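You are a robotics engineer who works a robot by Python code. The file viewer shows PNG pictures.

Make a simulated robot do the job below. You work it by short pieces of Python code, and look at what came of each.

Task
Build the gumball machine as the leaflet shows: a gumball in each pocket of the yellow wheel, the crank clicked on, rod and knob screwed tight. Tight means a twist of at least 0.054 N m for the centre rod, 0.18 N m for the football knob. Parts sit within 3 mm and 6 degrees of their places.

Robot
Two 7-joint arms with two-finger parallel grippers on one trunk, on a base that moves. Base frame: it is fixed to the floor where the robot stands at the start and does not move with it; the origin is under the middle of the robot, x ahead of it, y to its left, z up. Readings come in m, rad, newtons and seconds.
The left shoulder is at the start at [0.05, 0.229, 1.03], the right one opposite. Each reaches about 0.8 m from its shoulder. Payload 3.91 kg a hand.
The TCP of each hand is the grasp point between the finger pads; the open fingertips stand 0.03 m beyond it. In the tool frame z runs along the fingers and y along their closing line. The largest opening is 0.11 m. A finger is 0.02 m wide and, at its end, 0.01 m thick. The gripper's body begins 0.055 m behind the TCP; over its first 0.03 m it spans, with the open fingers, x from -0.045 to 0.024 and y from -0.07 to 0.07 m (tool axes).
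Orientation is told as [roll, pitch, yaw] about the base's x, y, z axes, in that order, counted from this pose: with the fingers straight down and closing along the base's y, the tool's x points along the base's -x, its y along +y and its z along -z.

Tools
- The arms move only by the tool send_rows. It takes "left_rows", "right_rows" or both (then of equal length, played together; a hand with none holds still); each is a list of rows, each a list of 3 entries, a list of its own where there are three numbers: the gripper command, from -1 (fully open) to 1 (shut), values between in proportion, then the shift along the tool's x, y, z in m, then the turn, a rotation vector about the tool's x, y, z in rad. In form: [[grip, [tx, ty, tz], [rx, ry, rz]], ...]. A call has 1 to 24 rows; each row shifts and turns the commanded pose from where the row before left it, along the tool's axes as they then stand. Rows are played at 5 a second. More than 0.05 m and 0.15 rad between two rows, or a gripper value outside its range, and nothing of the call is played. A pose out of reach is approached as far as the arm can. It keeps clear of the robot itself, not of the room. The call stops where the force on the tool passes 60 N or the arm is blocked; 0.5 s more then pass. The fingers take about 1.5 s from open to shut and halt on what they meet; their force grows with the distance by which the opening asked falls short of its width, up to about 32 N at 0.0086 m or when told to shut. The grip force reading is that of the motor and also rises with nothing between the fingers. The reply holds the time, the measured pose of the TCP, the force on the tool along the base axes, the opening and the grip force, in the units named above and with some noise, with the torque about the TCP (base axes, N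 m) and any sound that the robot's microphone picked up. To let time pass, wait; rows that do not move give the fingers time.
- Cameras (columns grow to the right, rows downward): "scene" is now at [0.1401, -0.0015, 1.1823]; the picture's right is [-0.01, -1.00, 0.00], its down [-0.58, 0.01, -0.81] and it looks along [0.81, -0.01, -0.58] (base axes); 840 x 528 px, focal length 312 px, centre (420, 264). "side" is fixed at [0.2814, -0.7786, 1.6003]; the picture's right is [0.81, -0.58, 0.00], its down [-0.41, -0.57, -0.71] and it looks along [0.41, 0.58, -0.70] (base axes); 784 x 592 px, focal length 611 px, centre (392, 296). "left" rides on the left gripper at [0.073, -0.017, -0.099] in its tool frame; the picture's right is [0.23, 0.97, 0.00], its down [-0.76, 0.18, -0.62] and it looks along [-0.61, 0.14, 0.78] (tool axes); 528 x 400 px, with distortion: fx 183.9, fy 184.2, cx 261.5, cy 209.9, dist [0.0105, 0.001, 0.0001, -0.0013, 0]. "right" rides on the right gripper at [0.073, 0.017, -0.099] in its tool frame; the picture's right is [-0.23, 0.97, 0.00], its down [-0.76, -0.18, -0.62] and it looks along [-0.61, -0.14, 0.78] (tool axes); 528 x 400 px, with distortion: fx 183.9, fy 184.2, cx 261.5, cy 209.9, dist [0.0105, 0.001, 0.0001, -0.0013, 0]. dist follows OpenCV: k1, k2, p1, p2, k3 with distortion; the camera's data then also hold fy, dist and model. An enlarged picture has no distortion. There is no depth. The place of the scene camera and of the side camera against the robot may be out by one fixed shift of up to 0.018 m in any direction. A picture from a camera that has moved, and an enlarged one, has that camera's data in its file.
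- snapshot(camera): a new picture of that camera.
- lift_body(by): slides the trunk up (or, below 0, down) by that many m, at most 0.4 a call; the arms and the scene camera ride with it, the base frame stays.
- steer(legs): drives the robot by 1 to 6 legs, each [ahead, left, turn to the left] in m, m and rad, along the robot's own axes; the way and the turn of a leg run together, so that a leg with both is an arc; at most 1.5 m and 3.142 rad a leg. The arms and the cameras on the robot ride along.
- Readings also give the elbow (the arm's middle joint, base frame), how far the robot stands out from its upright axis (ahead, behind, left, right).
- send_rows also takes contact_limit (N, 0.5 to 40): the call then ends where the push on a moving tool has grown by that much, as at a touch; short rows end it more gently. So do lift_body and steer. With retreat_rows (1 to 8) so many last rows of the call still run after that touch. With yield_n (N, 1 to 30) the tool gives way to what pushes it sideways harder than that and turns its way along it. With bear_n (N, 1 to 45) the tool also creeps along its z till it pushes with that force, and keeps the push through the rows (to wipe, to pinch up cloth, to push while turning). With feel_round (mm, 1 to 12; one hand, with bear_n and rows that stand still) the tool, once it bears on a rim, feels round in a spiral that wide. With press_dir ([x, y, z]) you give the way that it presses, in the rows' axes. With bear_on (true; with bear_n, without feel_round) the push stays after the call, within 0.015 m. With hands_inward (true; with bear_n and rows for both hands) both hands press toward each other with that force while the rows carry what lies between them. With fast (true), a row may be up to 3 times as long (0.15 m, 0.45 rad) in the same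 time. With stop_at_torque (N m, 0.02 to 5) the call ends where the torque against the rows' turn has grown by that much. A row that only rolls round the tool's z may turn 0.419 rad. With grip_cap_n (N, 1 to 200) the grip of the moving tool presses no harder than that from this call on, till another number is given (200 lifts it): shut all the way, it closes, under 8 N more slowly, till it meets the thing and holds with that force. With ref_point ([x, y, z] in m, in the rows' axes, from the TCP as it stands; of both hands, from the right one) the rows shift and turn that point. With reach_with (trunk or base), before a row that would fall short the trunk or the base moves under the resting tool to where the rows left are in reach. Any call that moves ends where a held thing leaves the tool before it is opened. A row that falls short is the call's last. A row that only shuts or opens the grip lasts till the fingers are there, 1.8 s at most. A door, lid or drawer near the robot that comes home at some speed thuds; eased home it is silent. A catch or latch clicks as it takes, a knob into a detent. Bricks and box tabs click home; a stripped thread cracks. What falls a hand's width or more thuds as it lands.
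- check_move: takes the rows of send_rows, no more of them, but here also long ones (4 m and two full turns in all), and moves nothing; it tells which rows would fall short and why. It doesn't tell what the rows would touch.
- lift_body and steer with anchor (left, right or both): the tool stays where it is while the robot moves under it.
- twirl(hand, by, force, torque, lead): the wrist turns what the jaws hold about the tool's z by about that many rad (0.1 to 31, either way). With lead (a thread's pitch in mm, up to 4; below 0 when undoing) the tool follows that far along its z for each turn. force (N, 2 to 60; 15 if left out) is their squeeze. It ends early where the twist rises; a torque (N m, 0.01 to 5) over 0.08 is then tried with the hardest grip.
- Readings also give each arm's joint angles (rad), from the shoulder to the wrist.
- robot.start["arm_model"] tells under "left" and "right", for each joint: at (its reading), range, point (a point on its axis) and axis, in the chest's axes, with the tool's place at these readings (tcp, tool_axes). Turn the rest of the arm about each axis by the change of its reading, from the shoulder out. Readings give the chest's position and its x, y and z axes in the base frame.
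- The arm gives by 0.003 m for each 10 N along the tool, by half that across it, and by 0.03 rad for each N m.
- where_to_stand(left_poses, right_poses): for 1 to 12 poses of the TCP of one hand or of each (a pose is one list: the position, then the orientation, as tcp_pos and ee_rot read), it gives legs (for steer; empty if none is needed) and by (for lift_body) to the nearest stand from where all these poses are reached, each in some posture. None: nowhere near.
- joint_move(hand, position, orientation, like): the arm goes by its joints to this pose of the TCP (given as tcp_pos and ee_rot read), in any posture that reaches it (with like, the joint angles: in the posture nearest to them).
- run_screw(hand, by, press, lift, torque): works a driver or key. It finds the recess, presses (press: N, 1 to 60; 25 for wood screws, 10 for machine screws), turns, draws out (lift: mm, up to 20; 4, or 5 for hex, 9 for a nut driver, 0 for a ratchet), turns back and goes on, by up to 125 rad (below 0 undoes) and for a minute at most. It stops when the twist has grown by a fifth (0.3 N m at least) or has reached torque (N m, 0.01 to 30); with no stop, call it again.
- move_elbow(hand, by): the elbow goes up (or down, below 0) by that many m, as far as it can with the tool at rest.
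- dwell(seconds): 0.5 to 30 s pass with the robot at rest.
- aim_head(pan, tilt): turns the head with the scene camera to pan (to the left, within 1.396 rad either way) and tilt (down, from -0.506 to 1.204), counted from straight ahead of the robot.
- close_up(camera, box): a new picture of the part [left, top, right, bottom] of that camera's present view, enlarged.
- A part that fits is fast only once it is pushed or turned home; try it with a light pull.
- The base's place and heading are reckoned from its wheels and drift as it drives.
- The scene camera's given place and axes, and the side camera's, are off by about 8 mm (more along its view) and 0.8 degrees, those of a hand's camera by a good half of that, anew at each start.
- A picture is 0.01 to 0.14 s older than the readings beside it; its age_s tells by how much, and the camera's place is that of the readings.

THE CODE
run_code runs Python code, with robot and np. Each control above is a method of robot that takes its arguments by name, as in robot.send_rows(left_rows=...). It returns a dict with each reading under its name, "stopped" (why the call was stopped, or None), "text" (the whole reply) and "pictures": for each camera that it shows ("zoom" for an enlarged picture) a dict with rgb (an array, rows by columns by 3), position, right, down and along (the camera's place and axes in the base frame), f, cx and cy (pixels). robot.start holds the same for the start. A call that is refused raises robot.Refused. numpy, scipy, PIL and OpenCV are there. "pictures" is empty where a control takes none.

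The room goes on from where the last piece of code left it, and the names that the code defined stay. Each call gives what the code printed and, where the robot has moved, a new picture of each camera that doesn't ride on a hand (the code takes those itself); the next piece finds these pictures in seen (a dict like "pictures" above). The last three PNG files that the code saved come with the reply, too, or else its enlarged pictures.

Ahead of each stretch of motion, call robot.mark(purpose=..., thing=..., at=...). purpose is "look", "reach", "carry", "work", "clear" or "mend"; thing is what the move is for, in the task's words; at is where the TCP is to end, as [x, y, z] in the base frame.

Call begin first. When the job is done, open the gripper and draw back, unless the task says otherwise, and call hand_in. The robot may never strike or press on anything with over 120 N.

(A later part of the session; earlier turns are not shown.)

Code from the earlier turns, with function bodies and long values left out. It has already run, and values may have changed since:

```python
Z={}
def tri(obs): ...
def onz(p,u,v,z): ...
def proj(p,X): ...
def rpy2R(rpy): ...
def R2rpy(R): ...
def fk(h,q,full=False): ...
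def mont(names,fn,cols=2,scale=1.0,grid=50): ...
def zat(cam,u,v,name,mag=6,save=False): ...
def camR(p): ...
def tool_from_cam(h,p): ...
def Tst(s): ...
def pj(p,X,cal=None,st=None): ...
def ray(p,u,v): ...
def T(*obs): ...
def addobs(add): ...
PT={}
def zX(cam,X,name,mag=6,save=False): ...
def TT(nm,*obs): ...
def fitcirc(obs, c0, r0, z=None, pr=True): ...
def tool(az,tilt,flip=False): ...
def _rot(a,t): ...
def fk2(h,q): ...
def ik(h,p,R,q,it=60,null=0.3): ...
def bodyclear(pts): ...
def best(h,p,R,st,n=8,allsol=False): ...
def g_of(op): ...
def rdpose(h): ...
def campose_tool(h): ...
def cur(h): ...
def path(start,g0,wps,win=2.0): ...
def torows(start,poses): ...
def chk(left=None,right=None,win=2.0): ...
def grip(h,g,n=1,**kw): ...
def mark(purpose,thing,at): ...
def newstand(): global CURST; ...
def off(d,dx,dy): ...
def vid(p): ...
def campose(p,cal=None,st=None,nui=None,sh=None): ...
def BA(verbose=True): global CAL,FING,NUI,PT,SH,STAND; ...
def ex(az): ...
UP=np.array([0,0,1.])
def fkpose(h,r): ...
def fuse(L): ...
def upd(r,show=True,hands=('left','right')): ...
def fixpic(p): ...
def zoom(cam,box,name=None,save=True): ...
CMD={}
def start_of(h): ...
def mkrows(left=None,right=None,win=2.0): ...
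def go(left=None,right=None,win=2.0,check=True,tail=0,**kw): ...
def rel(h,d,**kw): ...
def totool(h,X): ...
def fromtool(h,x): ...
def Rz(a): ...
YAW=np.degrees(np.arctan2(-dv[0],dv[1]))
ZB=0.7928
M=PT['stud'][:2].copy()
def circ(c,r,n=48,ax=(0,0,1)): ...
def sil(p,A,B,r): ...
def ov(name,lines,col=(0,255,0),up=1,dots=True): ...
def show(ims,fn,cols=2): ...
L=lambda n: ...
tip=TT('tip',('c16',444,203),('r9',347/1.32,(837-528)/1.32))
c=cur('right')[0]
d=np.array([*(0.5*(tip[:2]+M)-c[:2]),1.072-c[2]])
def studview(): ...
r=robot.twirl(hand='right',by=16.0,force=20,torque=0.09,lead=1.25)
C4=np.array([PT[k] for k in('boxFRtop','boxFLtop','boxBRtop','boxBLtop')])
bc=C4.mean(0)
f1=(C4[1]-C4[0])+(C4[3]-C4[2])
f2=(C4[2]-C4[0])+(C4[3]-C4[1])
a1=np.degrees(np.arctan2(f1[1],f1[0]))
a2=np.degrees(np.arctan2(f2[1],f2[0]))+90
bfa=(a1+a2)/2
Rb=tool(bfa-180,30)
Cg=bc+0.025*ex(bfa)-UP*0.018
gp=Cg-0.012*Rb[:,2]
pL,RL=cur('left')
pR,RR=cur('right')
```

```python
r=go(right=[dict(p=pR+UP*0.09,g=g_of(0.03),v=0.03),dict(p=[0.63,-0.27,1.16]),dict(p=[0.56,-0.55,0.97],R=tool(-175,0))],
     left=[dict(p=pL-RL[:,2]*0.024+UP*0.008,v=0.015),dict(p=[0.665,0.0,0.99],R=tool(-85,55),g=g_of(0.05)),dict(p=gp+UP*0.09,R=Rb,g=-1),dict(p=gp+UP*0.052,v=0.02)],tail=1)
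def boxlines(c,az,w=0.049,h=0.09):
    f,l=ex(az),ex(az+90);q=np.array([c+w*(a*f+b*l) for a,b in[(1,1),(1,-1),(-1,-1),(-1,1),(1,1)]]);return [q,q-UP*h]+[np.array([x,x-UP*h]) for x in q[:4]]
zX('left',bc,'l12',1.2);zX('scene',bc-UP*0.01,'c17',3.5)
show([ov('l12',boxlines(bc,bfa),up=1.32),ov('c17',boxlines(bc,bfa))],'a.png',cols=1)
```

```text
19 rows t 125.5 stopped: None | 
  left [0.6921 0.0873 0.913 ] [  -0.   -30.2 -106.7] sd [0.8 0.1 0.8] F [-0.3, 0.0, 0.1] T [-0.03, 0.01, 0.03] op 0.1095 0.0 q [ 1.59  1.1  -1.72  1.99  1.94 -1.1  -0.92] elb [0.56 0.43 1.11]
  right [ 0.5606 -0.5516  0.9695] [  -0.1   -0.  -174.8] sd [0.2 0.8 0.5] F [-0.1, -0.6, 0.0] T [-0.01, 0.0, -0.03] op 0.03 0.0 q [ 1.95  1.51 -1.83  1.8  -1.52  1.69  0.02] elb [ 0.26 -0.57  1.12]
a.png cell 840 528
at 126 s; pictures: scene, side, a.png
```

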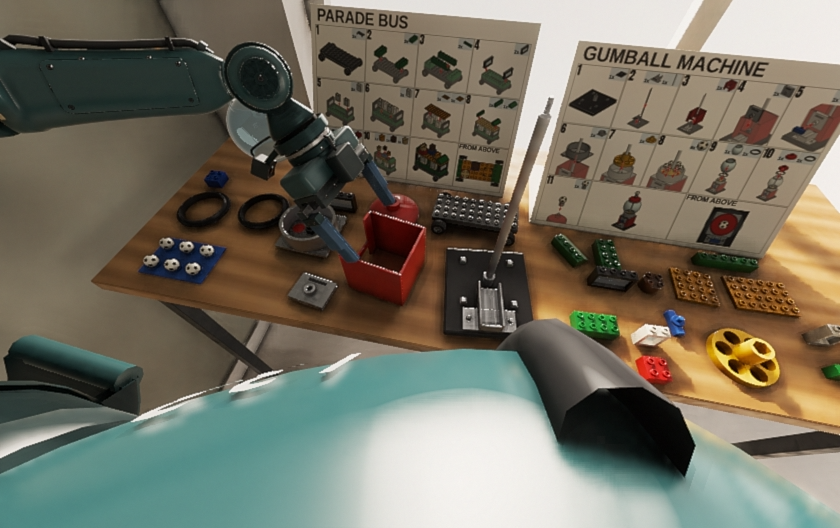

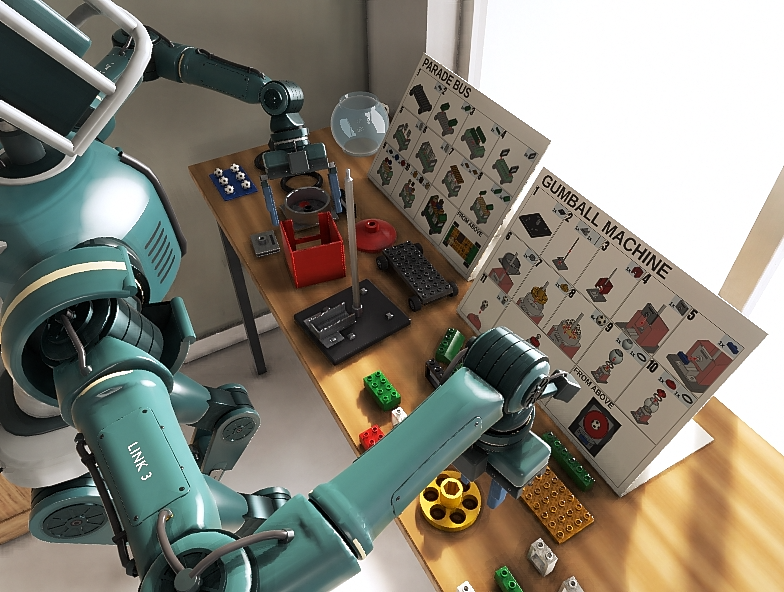

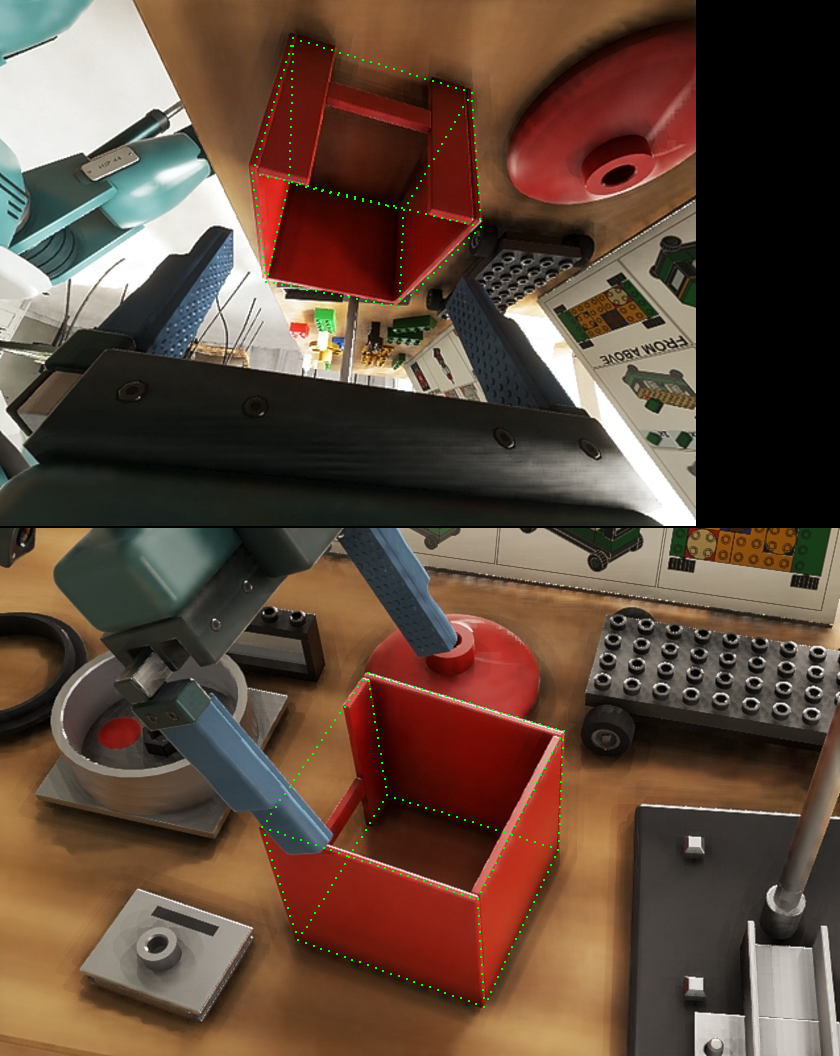

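```python
d=gp-cur('left')[0]
r=go(left=[rel('left',d,v=0.02)],win=1.5)
r=grip('left',1.0,grip_cap_n=200)
class Held:
    def __init__(s,h,c,R=np.eye(3)):
        p,Rt=cur(h);s.h=h;s.c=Rt.T@(np.array(c,float)-p);s.R=Rt.T@R
    def now(s):
        p,Rt=cur(s.h);return p+Rt@s.c,Rt@s.R
    def wp(s,c,R,**kw):
        Rt=R@s.R.T;return dict(p=np.array(c,float)-Rt@s.c,R=Rt,**kw)
B=Held('left',bc,Rz(bfa));print(B.c);B.c[1]=0
FA=YAW+180
mark('carry','red body',B.wp([*M,ZB+0.09],Rz(FA))['p'])
W=[B.wp(bc+UP*0.06,Rz(bfa),v=0.025),B.wp([0.70,0.04,1.10],Rz(125)),B.wp([0.69,0.0,1.225],Rz(160)),B.wp([*M,1.225],Rz(FA),v=0.03),B.wp([*M,1.15],Rz(FA),v=0.03)]
r=go(left=W)
zX('side',B.now()[0]-UP*0.03,'s16',3);zX('scene',B.now()[0]-UP*0.03,'c18',1.5)
c_,R_=B.now();a_=np.degrees(np.arctan2(R_[1,0],R_[0,0]))
show([ov('s16',boxlines(c_,a_)),ov('c18',boxlines(c_,a_))],'a.png',cols=1)
```

```text
5 rows t 127.0 stopped: None | 
  left [0.693  0.085  0.8641] [   0.   -30.2 -106.8] sd [0.1 0.4 0.3] F [-0.4, 0.2, 0.0] T [-0.03, -0.01, 0.01] op 0.1095 0.1 q [ 1.52  1.06 -1.79  1.96  1.88 -0.99 -0.96] elb [0.56 0.42 1.1 ]
t 128.0 stopped: None | left_mean force: [0.07, 0.17, 0.11] | right_mean force: [-0.22, 0.22, 0.1]
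  left [0.6923 0.0851 0.8639] [  -0.   -30.2 -106.7] sd [0.2 0.4 0.5] F [-0.9, -0.2, 1.2] T [0.02, -0.02, 0.01] op 0.0996 31.6 q [ 1.51  1.07 -1.79  1.96  1.88 -0.99 -0.96] elb [0.57 0.43 1.1 ]
[-0.0295  0.      0.0097]
23 rows t 133.0 stopped: None | 
  left [ 0.643  -0.1142  1.143 ] [  0.1 -30.   -0. ] sd [0.8 1.1 0.2] F [-0.3, 0.9, -1.0] T [-0.01, 0.07, -0.01] op 0.0996 31.5 q [ 2.4   0.14 -1.72  1.79  1.86 -1.49  1.74] elb [0.57 0.18 1.34]
a.png cell 840 592
at 133 s; pictures: scene, side, a.png
```

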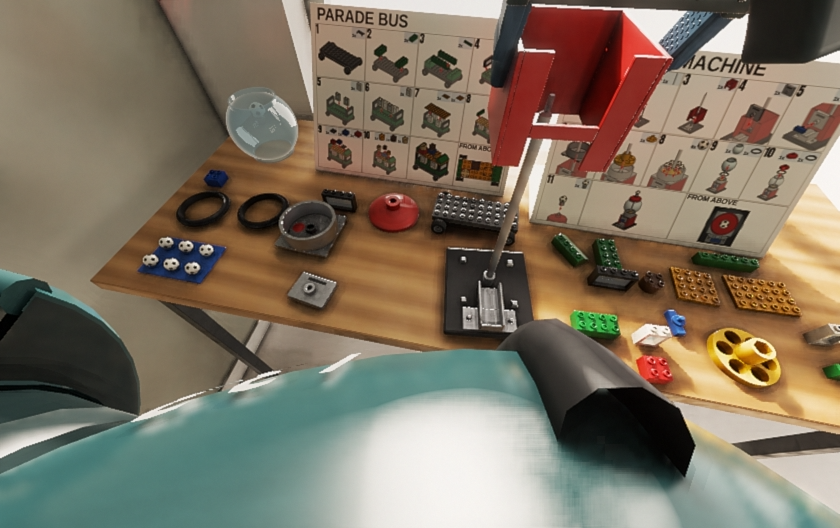

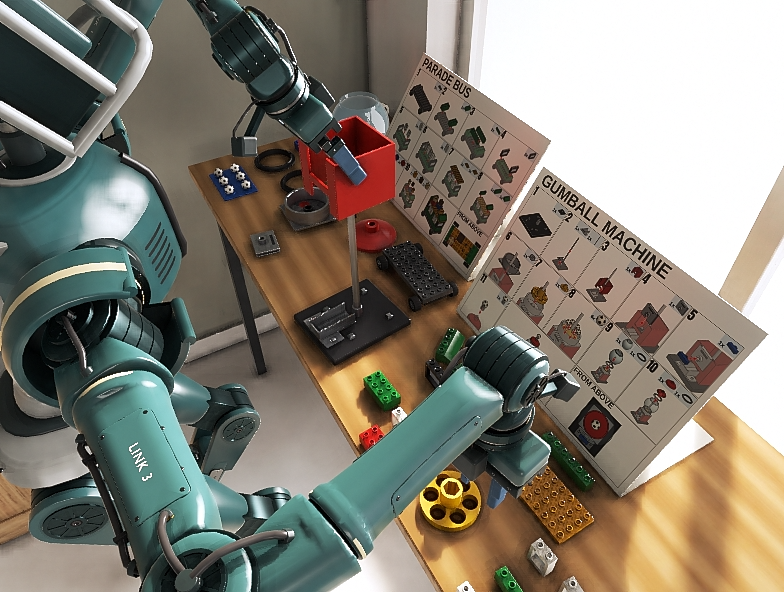

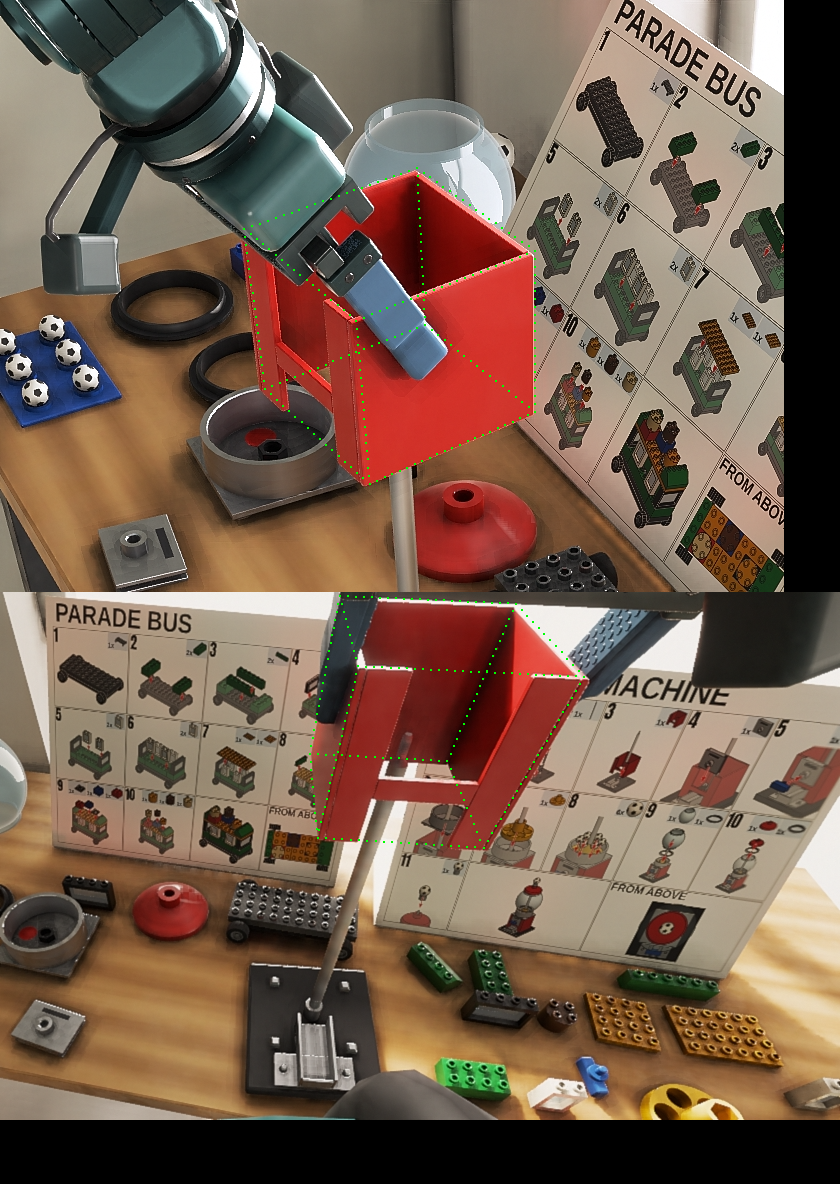

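```python
def onplane(p,u,v,P0,n):
    o,d=ray(p,u,v);return o+d*((P0-o)@n)/(d@n)
c_,R_=B.now();f_=R_[:,0]
for nm,(u,v) in dict(TLin=(413,670),TRin=(535,677),TLout=(359,667),TRout=(587,680),barTL=(379,781),barTR=(474,785),barBL=(374,800),botL=(320,838),botLin=(362,839),botRin=(453,847),botR=(489,848)).items():
    print(nm,R_.T@(onplane(Z['c18'],u,v-592,c_+0.05*f_,f_)-c_))
zX('left',c_+0.05*f_-UP*0.03,'l13',1.6)
r=go(left=[B.wp([*M,ZB+0.09+0.06],Rz(FA),v=0.035),B.wp([*M,ZB+0.09+0.016],Rz(FA),v=0.02)],tail=1)
c_,R_=B.now();a_=np.degrees(np.arctan2(R_[1,0],R_[0,0]));print(c_,a_)
zX('side',c_-UP*0.05,'s16',5.5);zX('scene',c_-UP*0.04,'c18',4)
LL=boxlines(np.array([*M,c_[2]]),FA,w=0.05)
show([ov('s16',LL),ov('c18',LL)],'a.png',cols=1);mont(['l13'],'b.png',cols=1)
```

```text
TLin [ 0.05   -0.0251 -0.0004]
TRin [ 0.05    0.0279 -0.0007]
TLout [ 0.05   -0.0488 -0.0003]
TRout [ 0.05    0.0503 -0.0009]
barTL [ 0.05   -0.0242 -0.0521]
barTR [ 0.05    0.0251 -0.0513]
barBL [ 0.05   -0.0235 -0.063 ]
botL [ 0.05   -0.0476 -0.0894]
botLin [ 0.05   -0.0231 -0.0883]
botRin [ 0.05    0.0309 -0.09  ]
botR [ 0.05    0.0514 -0.0891]
12 rows t 135.6 stopped: None | 
  left [ 0.6432 -0.1135  0.8918] [  0.1 -30.   -0.1] sd [0.4 0.8 0. ] F [0.1, -0.3, -1.5] T [-0.01, 0.07, 0.05] op 0.0996 32.8 q [ 2.04 -0.07 -2.12  1.98  1.33 -1.17  2.26] elb [0.62 0.11 1.24]
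[ 0.6735 -0.1135  0.8982] -179.79102243026674
a.png cell 840 592
b.png ['l13'] cell 528 399
at 136 s; pictures: scene, side, a.png, b.png
```

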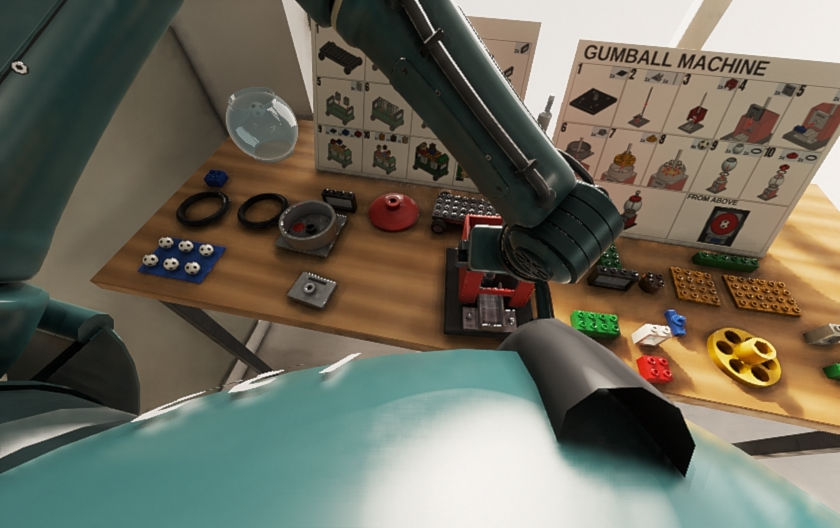

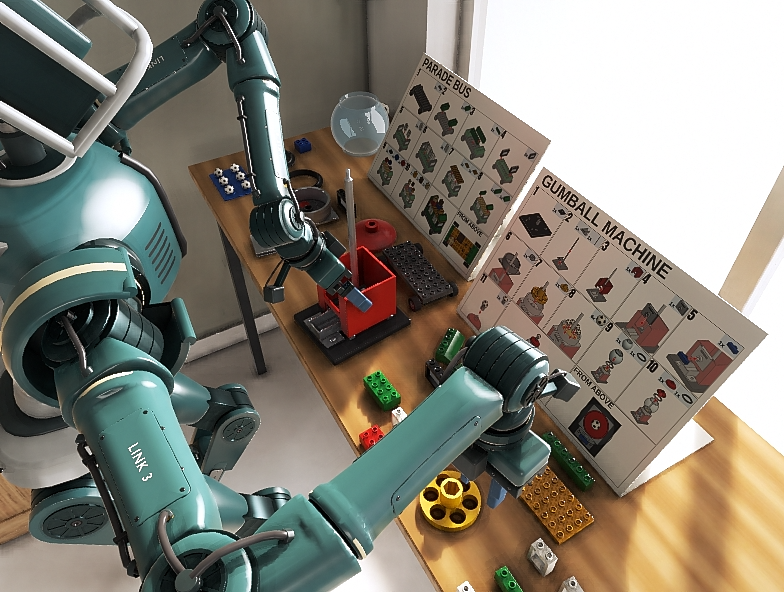

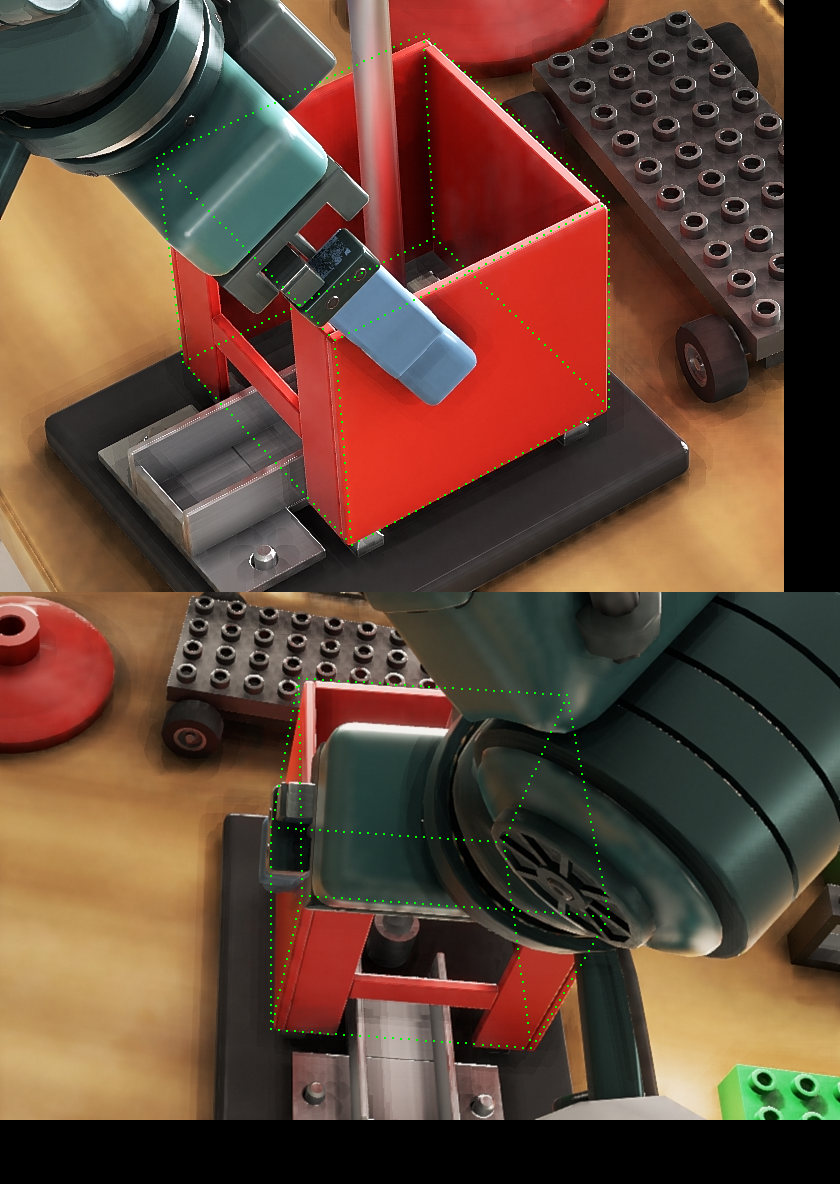

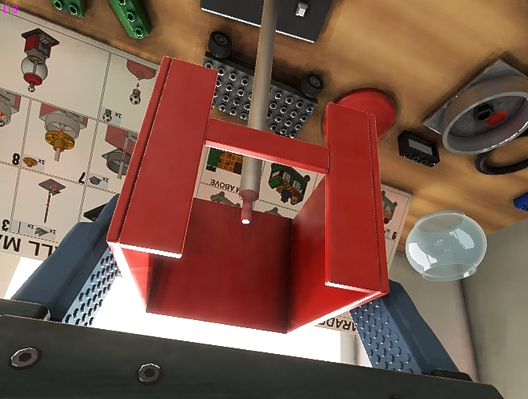

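```python
r=go(left=[rel('left',[0,0.0006,-0.005],v=0.004),rel('left',[0,0.0006,-0.019],v=0.003)],win=1,contact_limit=6)
c_,R_=B.now();a_=np.degrees(np.arctan2(R_[1,0],R_[0,0]));print(c_,a_)
zX('side',c_-UP*0.05,'s16',5.5);zX('left',c_+0.05*R_[:,0]-UP*0.07,'l14',1.6)
LL=boxlines(np.array([*M,ZB+0.0895]),FA,w=0.0495,h=0.0895)
show([ov('s16',LL),ov('l14',LL,up=1.32)],'a.png',cols=1)
```

```text
7 rows t 137.6 stopped: stopped in row 7 (left hand): the force on the tool changed by as much as was asked; the commanded pose now lies on the row's line, as far along as the tool got | stopped in row 7 (left hand): the force on the tool changed by as much as was asked; the commanded pose now lies on the row's line, as far along as the tool got
  left [ 0.6429 -0.1121  0.8781] [  0.1 -30.3   0.2] sd [0.9 0.7 0.2] F [0.1, 0.2, 2.2] T [-0.01, 0.08, -0.05] op 0.0996 32.1 q [ 2.02 -0.09 -2.16  1.98  1.3  -1.15  2.3 ] elb [0.63 0.1  1.24]
[ 0.6732 -0.112   0.8846] -179.5520584024407
a.png cell 784 592
at 138 s; pictures: scene, side, a.png
```

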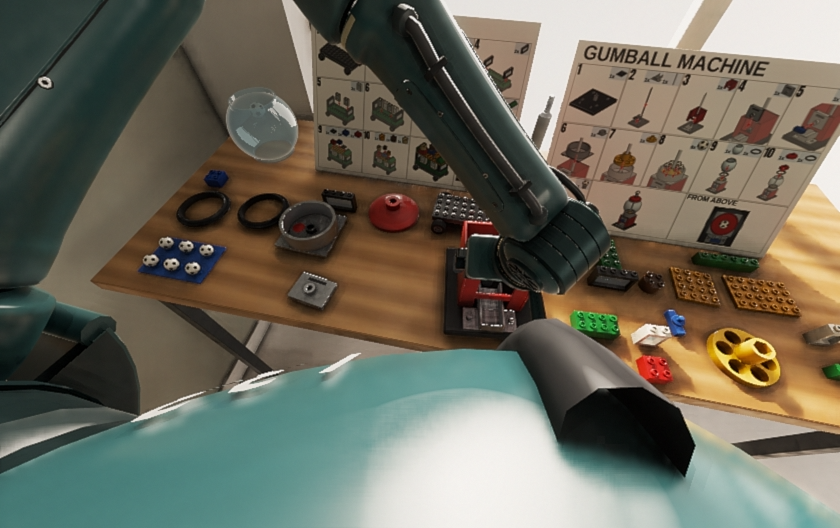

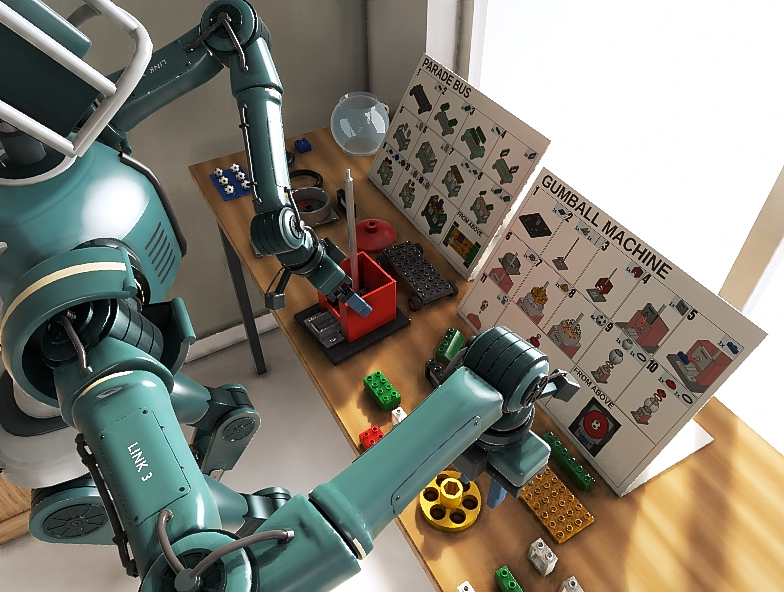

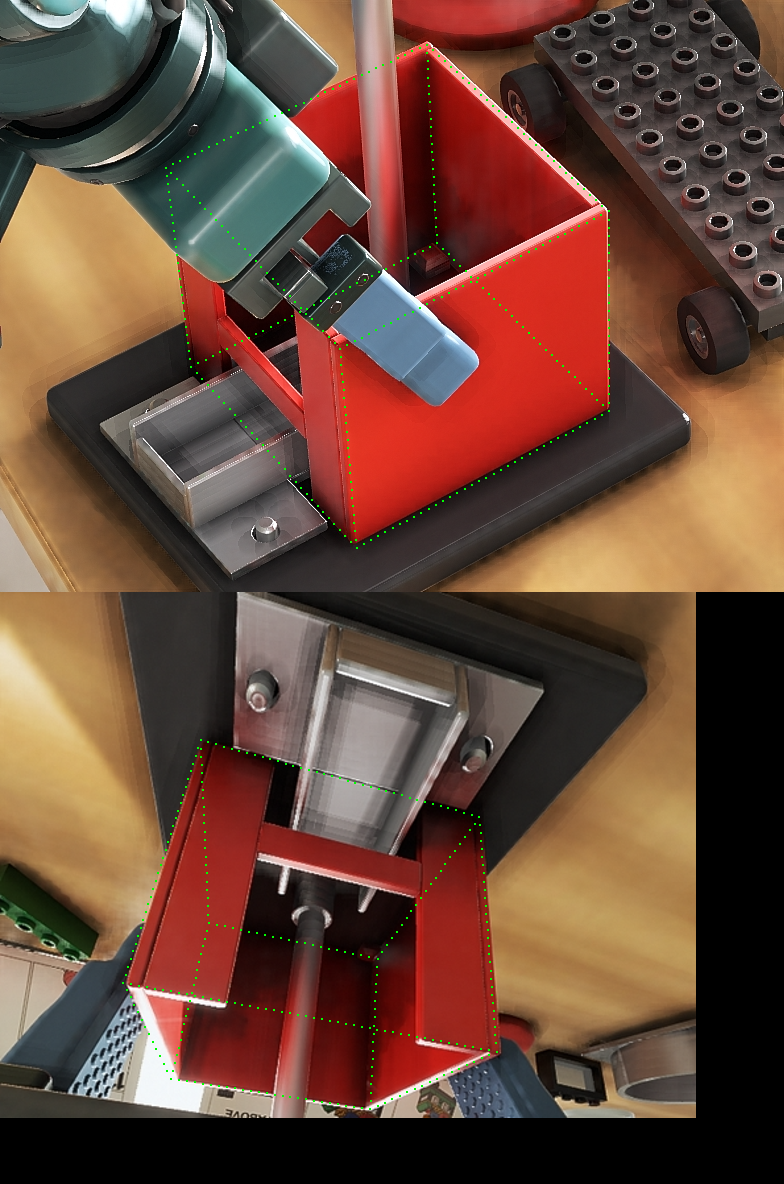

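```python
zX('scene',[0.632,0.173,0.79],'c19',12);zX('side',[0.632,0.173,0.79],'s19',14);mont(['c19','s19'],'a.png',cols=1)
poses={'coin pick':('left',[0.63,0.173,0.825],tool(-16,0)),'coin high':('left',[0.585,-0.113,0.93],tool(0,90)),'coin L':('left',[0.585,-0.113,0.857],tool(0,90)),
'crank pick':('right',[0.626,-0.405,0.83],tool(180,0)),'crank L':('left',[0.56,-0.113,0.865],tool(0,60)),'hold R':('right',[0.65,-0.16,0.91],tool(90,35)),
'hop pick':('left',[0.755,0.22,0.825],tool(-60,40)),'hop high':('left',[0.665,-0.12,1.16],tool(40,40)),'hop low':('left',[0.665,-0.12,0.92],tool(40,40))}
sts=[(0.11,0.0,-10,1.11),(0.11,-0.08,-10,1.11),(0.11,-0.08,0,1.11),(0.14,-0.12,0,1.11),(0.13,-0.05,-20,1.11)]
print(sts)
for k,(h,p,R) in poses.items():
    row=[]
    for st in sts:
        b=best(h,p,R,st,n=8);row.append('   --------          ' if b is None else '%.2f (%.2f %5.2f %.2f)'%(b[0],*b[2]))
    print('%-10s'%k,' | '.join(row))
```

```text
a.png ['c19', 's19'] cell 840 592
[(0.11, 0.0, -10, 1.11), (0.11, -0.08, -10, 1.11), (0.11, -0.08, 0, 1.11), (0.14, -0.12, 0, 1.11), (0.13, -0.05, -20, 1.11)]
coin pick  0.53 (0.46  0.39 1.13) | 0.55 (0.40  0.37 1.05) | 0.49 (0.39  0.35 1.04) | 0.64 (0.39  0.34 1.08) | 0.51 (0.43  0.40 1.04)
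coin high  0.36 (0.33  0.16 0.83) | 0.52 (0.32  0.16 0.82) | 0.43 (0.27  0.14 0.82) | 0.47 (0.28  0.14 0.81) | 0.45 (0.33  0.15 0.81)
coin L     0.38 (0.31  0.17 0.82) | 0.56 (0.27  0.16 0.81) | 0.43 (0.24  0.14 0.81) |    --------           | 0.60 (0.32  0.17 0.81)
crank pick 0.58 (0.33 -0.46 1.07) | 0.60 (0.35 -0.52 1.07) | 0.40 (0.36 -0.54 1.05) | 0.56 (0.39 -0.58 1.06) | 0.62 (0.35 -0.47 1.11)
crank L    0.34 (0.34  0.16 0.84) | 0.43 (0.27  0.12 0.81) | 0.37 (0.27  0.12 0.82) | 0.41 (0.28  0.12 0.81) | 0.23 (0.54  0.05 1.17)
hold R     0.79 (0.38 -0.40 1.09) | 0.70 (0.40 -0.44 1.06) | 0.81 (0.43 -0.47 1.10) | 0.73 (0.45 -0.49 1.02) | 0.53 (0.38 -0.41 1.09)
hop pick   0.79 (0.40  0.39 0.95) | 0.79 (0.39  0.34 0.97) | 0.75 (0.40  0.33 1.02) | 0.87 (0.40  0.33 1.04) | 0.93 (0.40  0.39 0.98)
hop high   0.09 (0.43  0.06 1.24) | 0.24 (0.44  0.07 1.29) | 0.16 (0.42  0.06 1.25) | 0.20 (0.45  0.07 1.28) | 0.16 (0.49  0.09 1.30)
hop low    0.21 (0.48  0.09 1.10) | 0.01 (0.40 -0.00 0.92) | 0.06 (0.41  0.03 0.96) |    --------           | 0.01 (0.39 -0.03 0.89)
at 138 s; pictures: a.png
```

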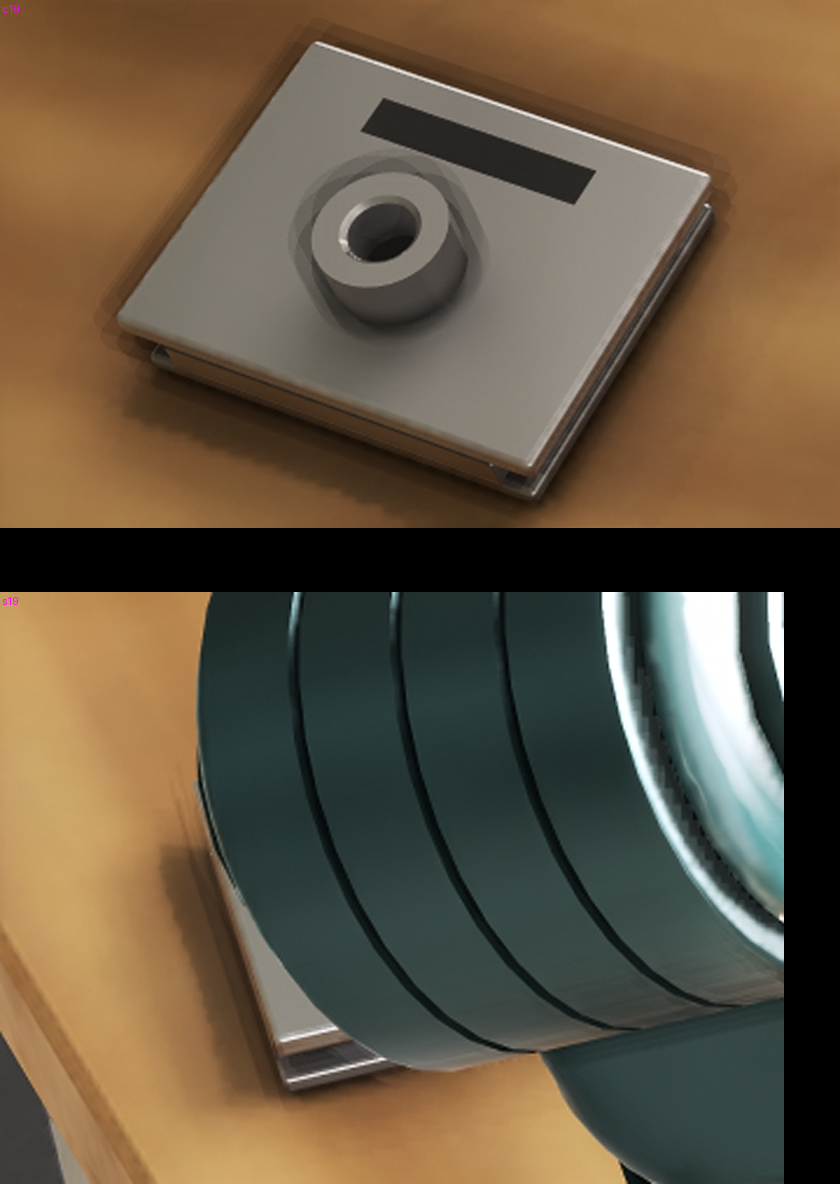

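```python
q4=np.array([onz(Z['c19'],u,v,0.7928) for u,v in[(117,320),(529,468),(711,175),(316,41)]]);print(q4,np.linalg.norm(q4-np.roll(q4,1,0),axis=1))
f1=(q4[3]-q4[0])+(q4[2]-q4[1]);f2=(q4[0]-q4[1])+(q4[3]-q4[2]);ca=(np.degrees(np.arctan2(f1[1],f1[0]))*0.4+0.6*(np.degrees(np.arctan2(f2[1],f2[0]))-90));print(ca)
bo=onz(Z['c19'],380,229,0.8035);print(bo,PT['boss'],Rz(ca).T@(bo-q4.mean(0)))
bo=(bo+PT['boss'])/2;gp=np.array([bo[0],bo[1],0.8240])
mark('clear','red body',cur('left')[0]-cur('left')[1][:,2]*0.07)
r=grip('left',-1.0)
pL,RL=cur('left')
mark('reach','coin plate',gp)
r=go(left=[dict(p=pL-RL[:,2]*0.07+[-0.01,0,0.005],v=0.025),dict(p=[0.575,-0.01,0.96],R=tool(-5,18),g=g_of(0.07)),dict(p=gp+UP*0.085,R=tool(ca,0),g=g_of(0.034)),dict(p=gp+UP*0.022,v=0.025)],tail=1)
zX('left',bo,'l15',3);zX('scene',bo,'c20',8);mont(['l15','c20'],'a.png',cols=1)
zX('side',[*M,0.84],'s16',5.5);zX('scene',[*M,0.84],'c18',4)
LL=boxlines(np.array([*M,ZB+0.0905]),FA,w=0.0495,h=0.0895)
show([ov('s16',LL),ov('c18',LL)],'b.png',cols=1)
```

```text
[[0.6183 0.2097 0.7928]
 [0.6013 0.149  0.7928]
 [0.6481 0.136  0.7928]
 [0.6651 0.1968 0.7928]] [0.0486 0.0631 0.0485 0.0631]
-15.540428031523609
[0.6293 0.1741 0.8035] [0.6298 0.1742 0.803 ] [-0.0041  0.0001  0.0107]
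t 138.1 stopped: None | left_mean force: [-0.05, -0.3, 0.42] | right_mean force: [0.14, 0.58, -0.25]
  left [ 0.643  -0.1121  0.878 ] [  0.1 -30.3   0.2] sd [1.  0.7 0.2] F [-0.8, -0.2, -0.4] T [0.01, 0.01, 0.0] op 0.1099 0.1 q [ 2.02 -0.09 -2.16  1.98  1.3  -1.15  2.3 ] elb [0.62 0.1  1.24]
16 rows t 141.5 stopped: None | 
  left [0.6279 0.1747 0.8445] [  0.    0.1 -15.5] sd [0.2 0.2 0.2] F [-0.7, -0.1, -0.7] T [-0.01, 0.0, -0.01] op 0.0342 0.1 q [ 1.85  1.15 -2.19  2.31  1.41 -1.23  1.05] elb [0.54 0.44 1.14]
a.png ['l15', 'c20'] cell 840 528
b.png cell 840 592
at 142 s; pictures: scene, side, a.png, b.png
```

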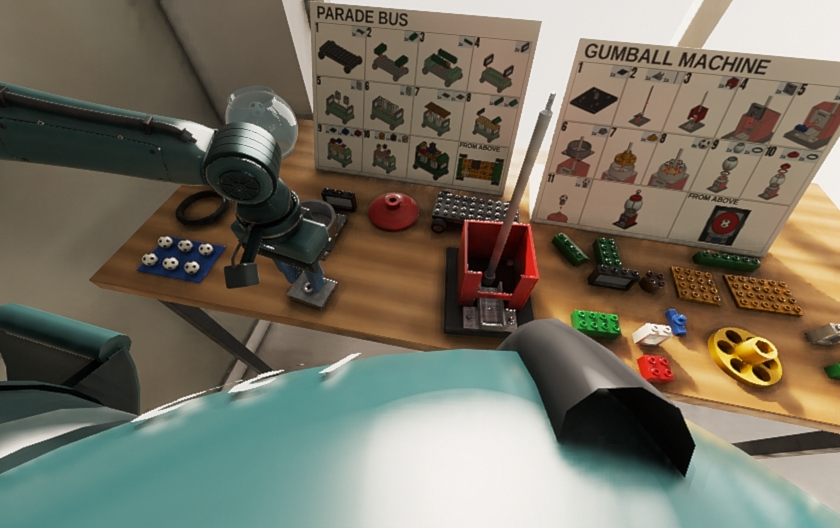

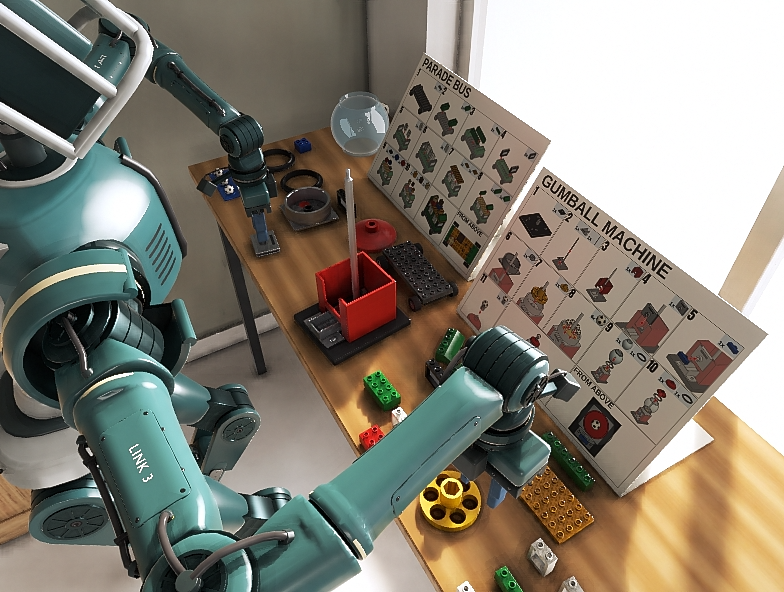

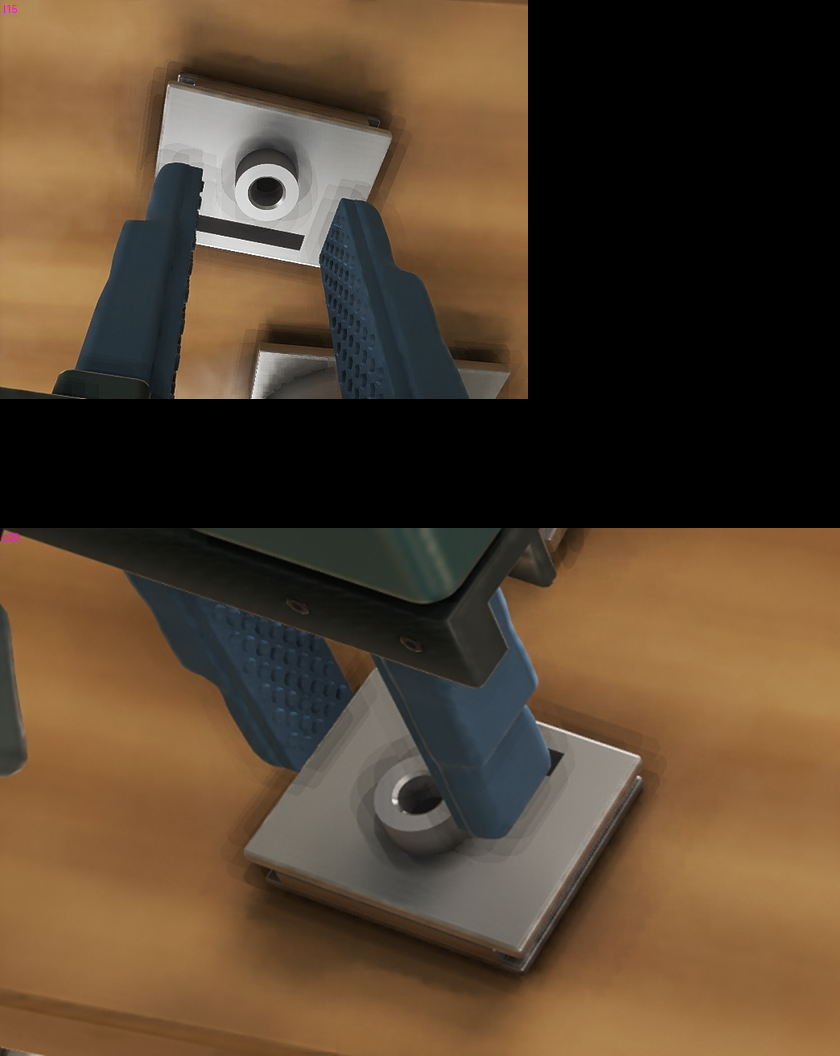

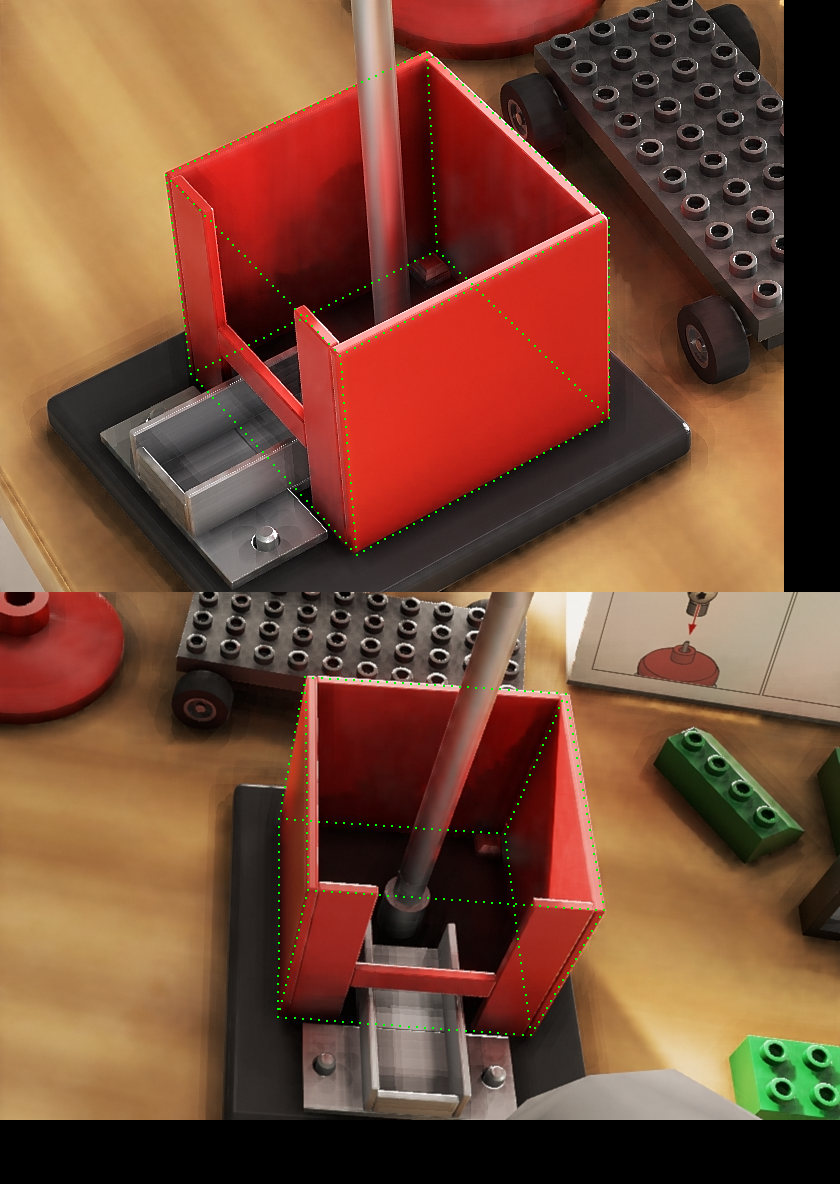

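```python
print(onz(Z['l15'],267,192,0.8035),bo,[onz(Z['l15'],u,v,0.7928) for u,v in[(167,82),(392,133)]])
bo2=(onz(Z['l15'],267,192,0.8035)+bo)/2
d=np.array([bo2[0],bo2[1],0.8215])-cur('left')[0];print(d)
r=go(left=[rel('left',d*[1,1,0.6],v=0.005,g=g_of(0.026)),rel('left',d,v=0.0025)],win=1,contact_limit=2.5)
r=grip('left',1.0,grip_cap_n=200)
zX('left',bo,'l16',4);zX('scene',bo,'c20',8);mont(['l16','c20'],'a.png',cols=1)
zX('side',[0.625,-0.113,0.875],'s17',12);zX('scene',[0.625,-0.113,0.875],'c21',9);mont(['s17','c21'],'b.png',cols=1)
```

```text
[0.627  0.1753 0.8035] [0.6295 0.1742 0.8033] [array([0.5996, 0.1502, 0.7928]), array([0.6161, 0.2104, 0.7928])]
[ 0.0004  0.0001 -0.023 ]
8 rows t 143.4 stopped: None | 
  left [0.6287 0.1718 0.8222] [ -0.    0.1 -15.5] sd [0.9 0.2 0.9] F [0.3, 0.9, -0.2] T [-0.01, 0.0, 0.01] op 0.0259 0.2 q [ 1.79  1.12 -2.2   2.28  1.35 -1.18  1.08] elb [0.55 0.44 1.13]
t 144.2 stopped: None | left_mean force: [0.51, 0.12, 0.14] | right_mean force: [-0.06, -0.1, 0.14]
  left [0.6293 0.1722 0.8225] [ -0.    0.1 -15.5] sd [0.6 0.2 0.4] F [0.7, 0.6, -0.5] T [-0.01, 0.05, 0.03] op 0.0172 31.6 q [ 1.79  1.12 -2.2   2.28  1.35 -1.18  1.08] elb [0.55 0.44 1.13]
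a.png ['l16', 'c20'] cell 840 528
b.png ['s17', 'c21'] cell 840 592
at 144 s; pictures: scene, side, a.png, b.png
```

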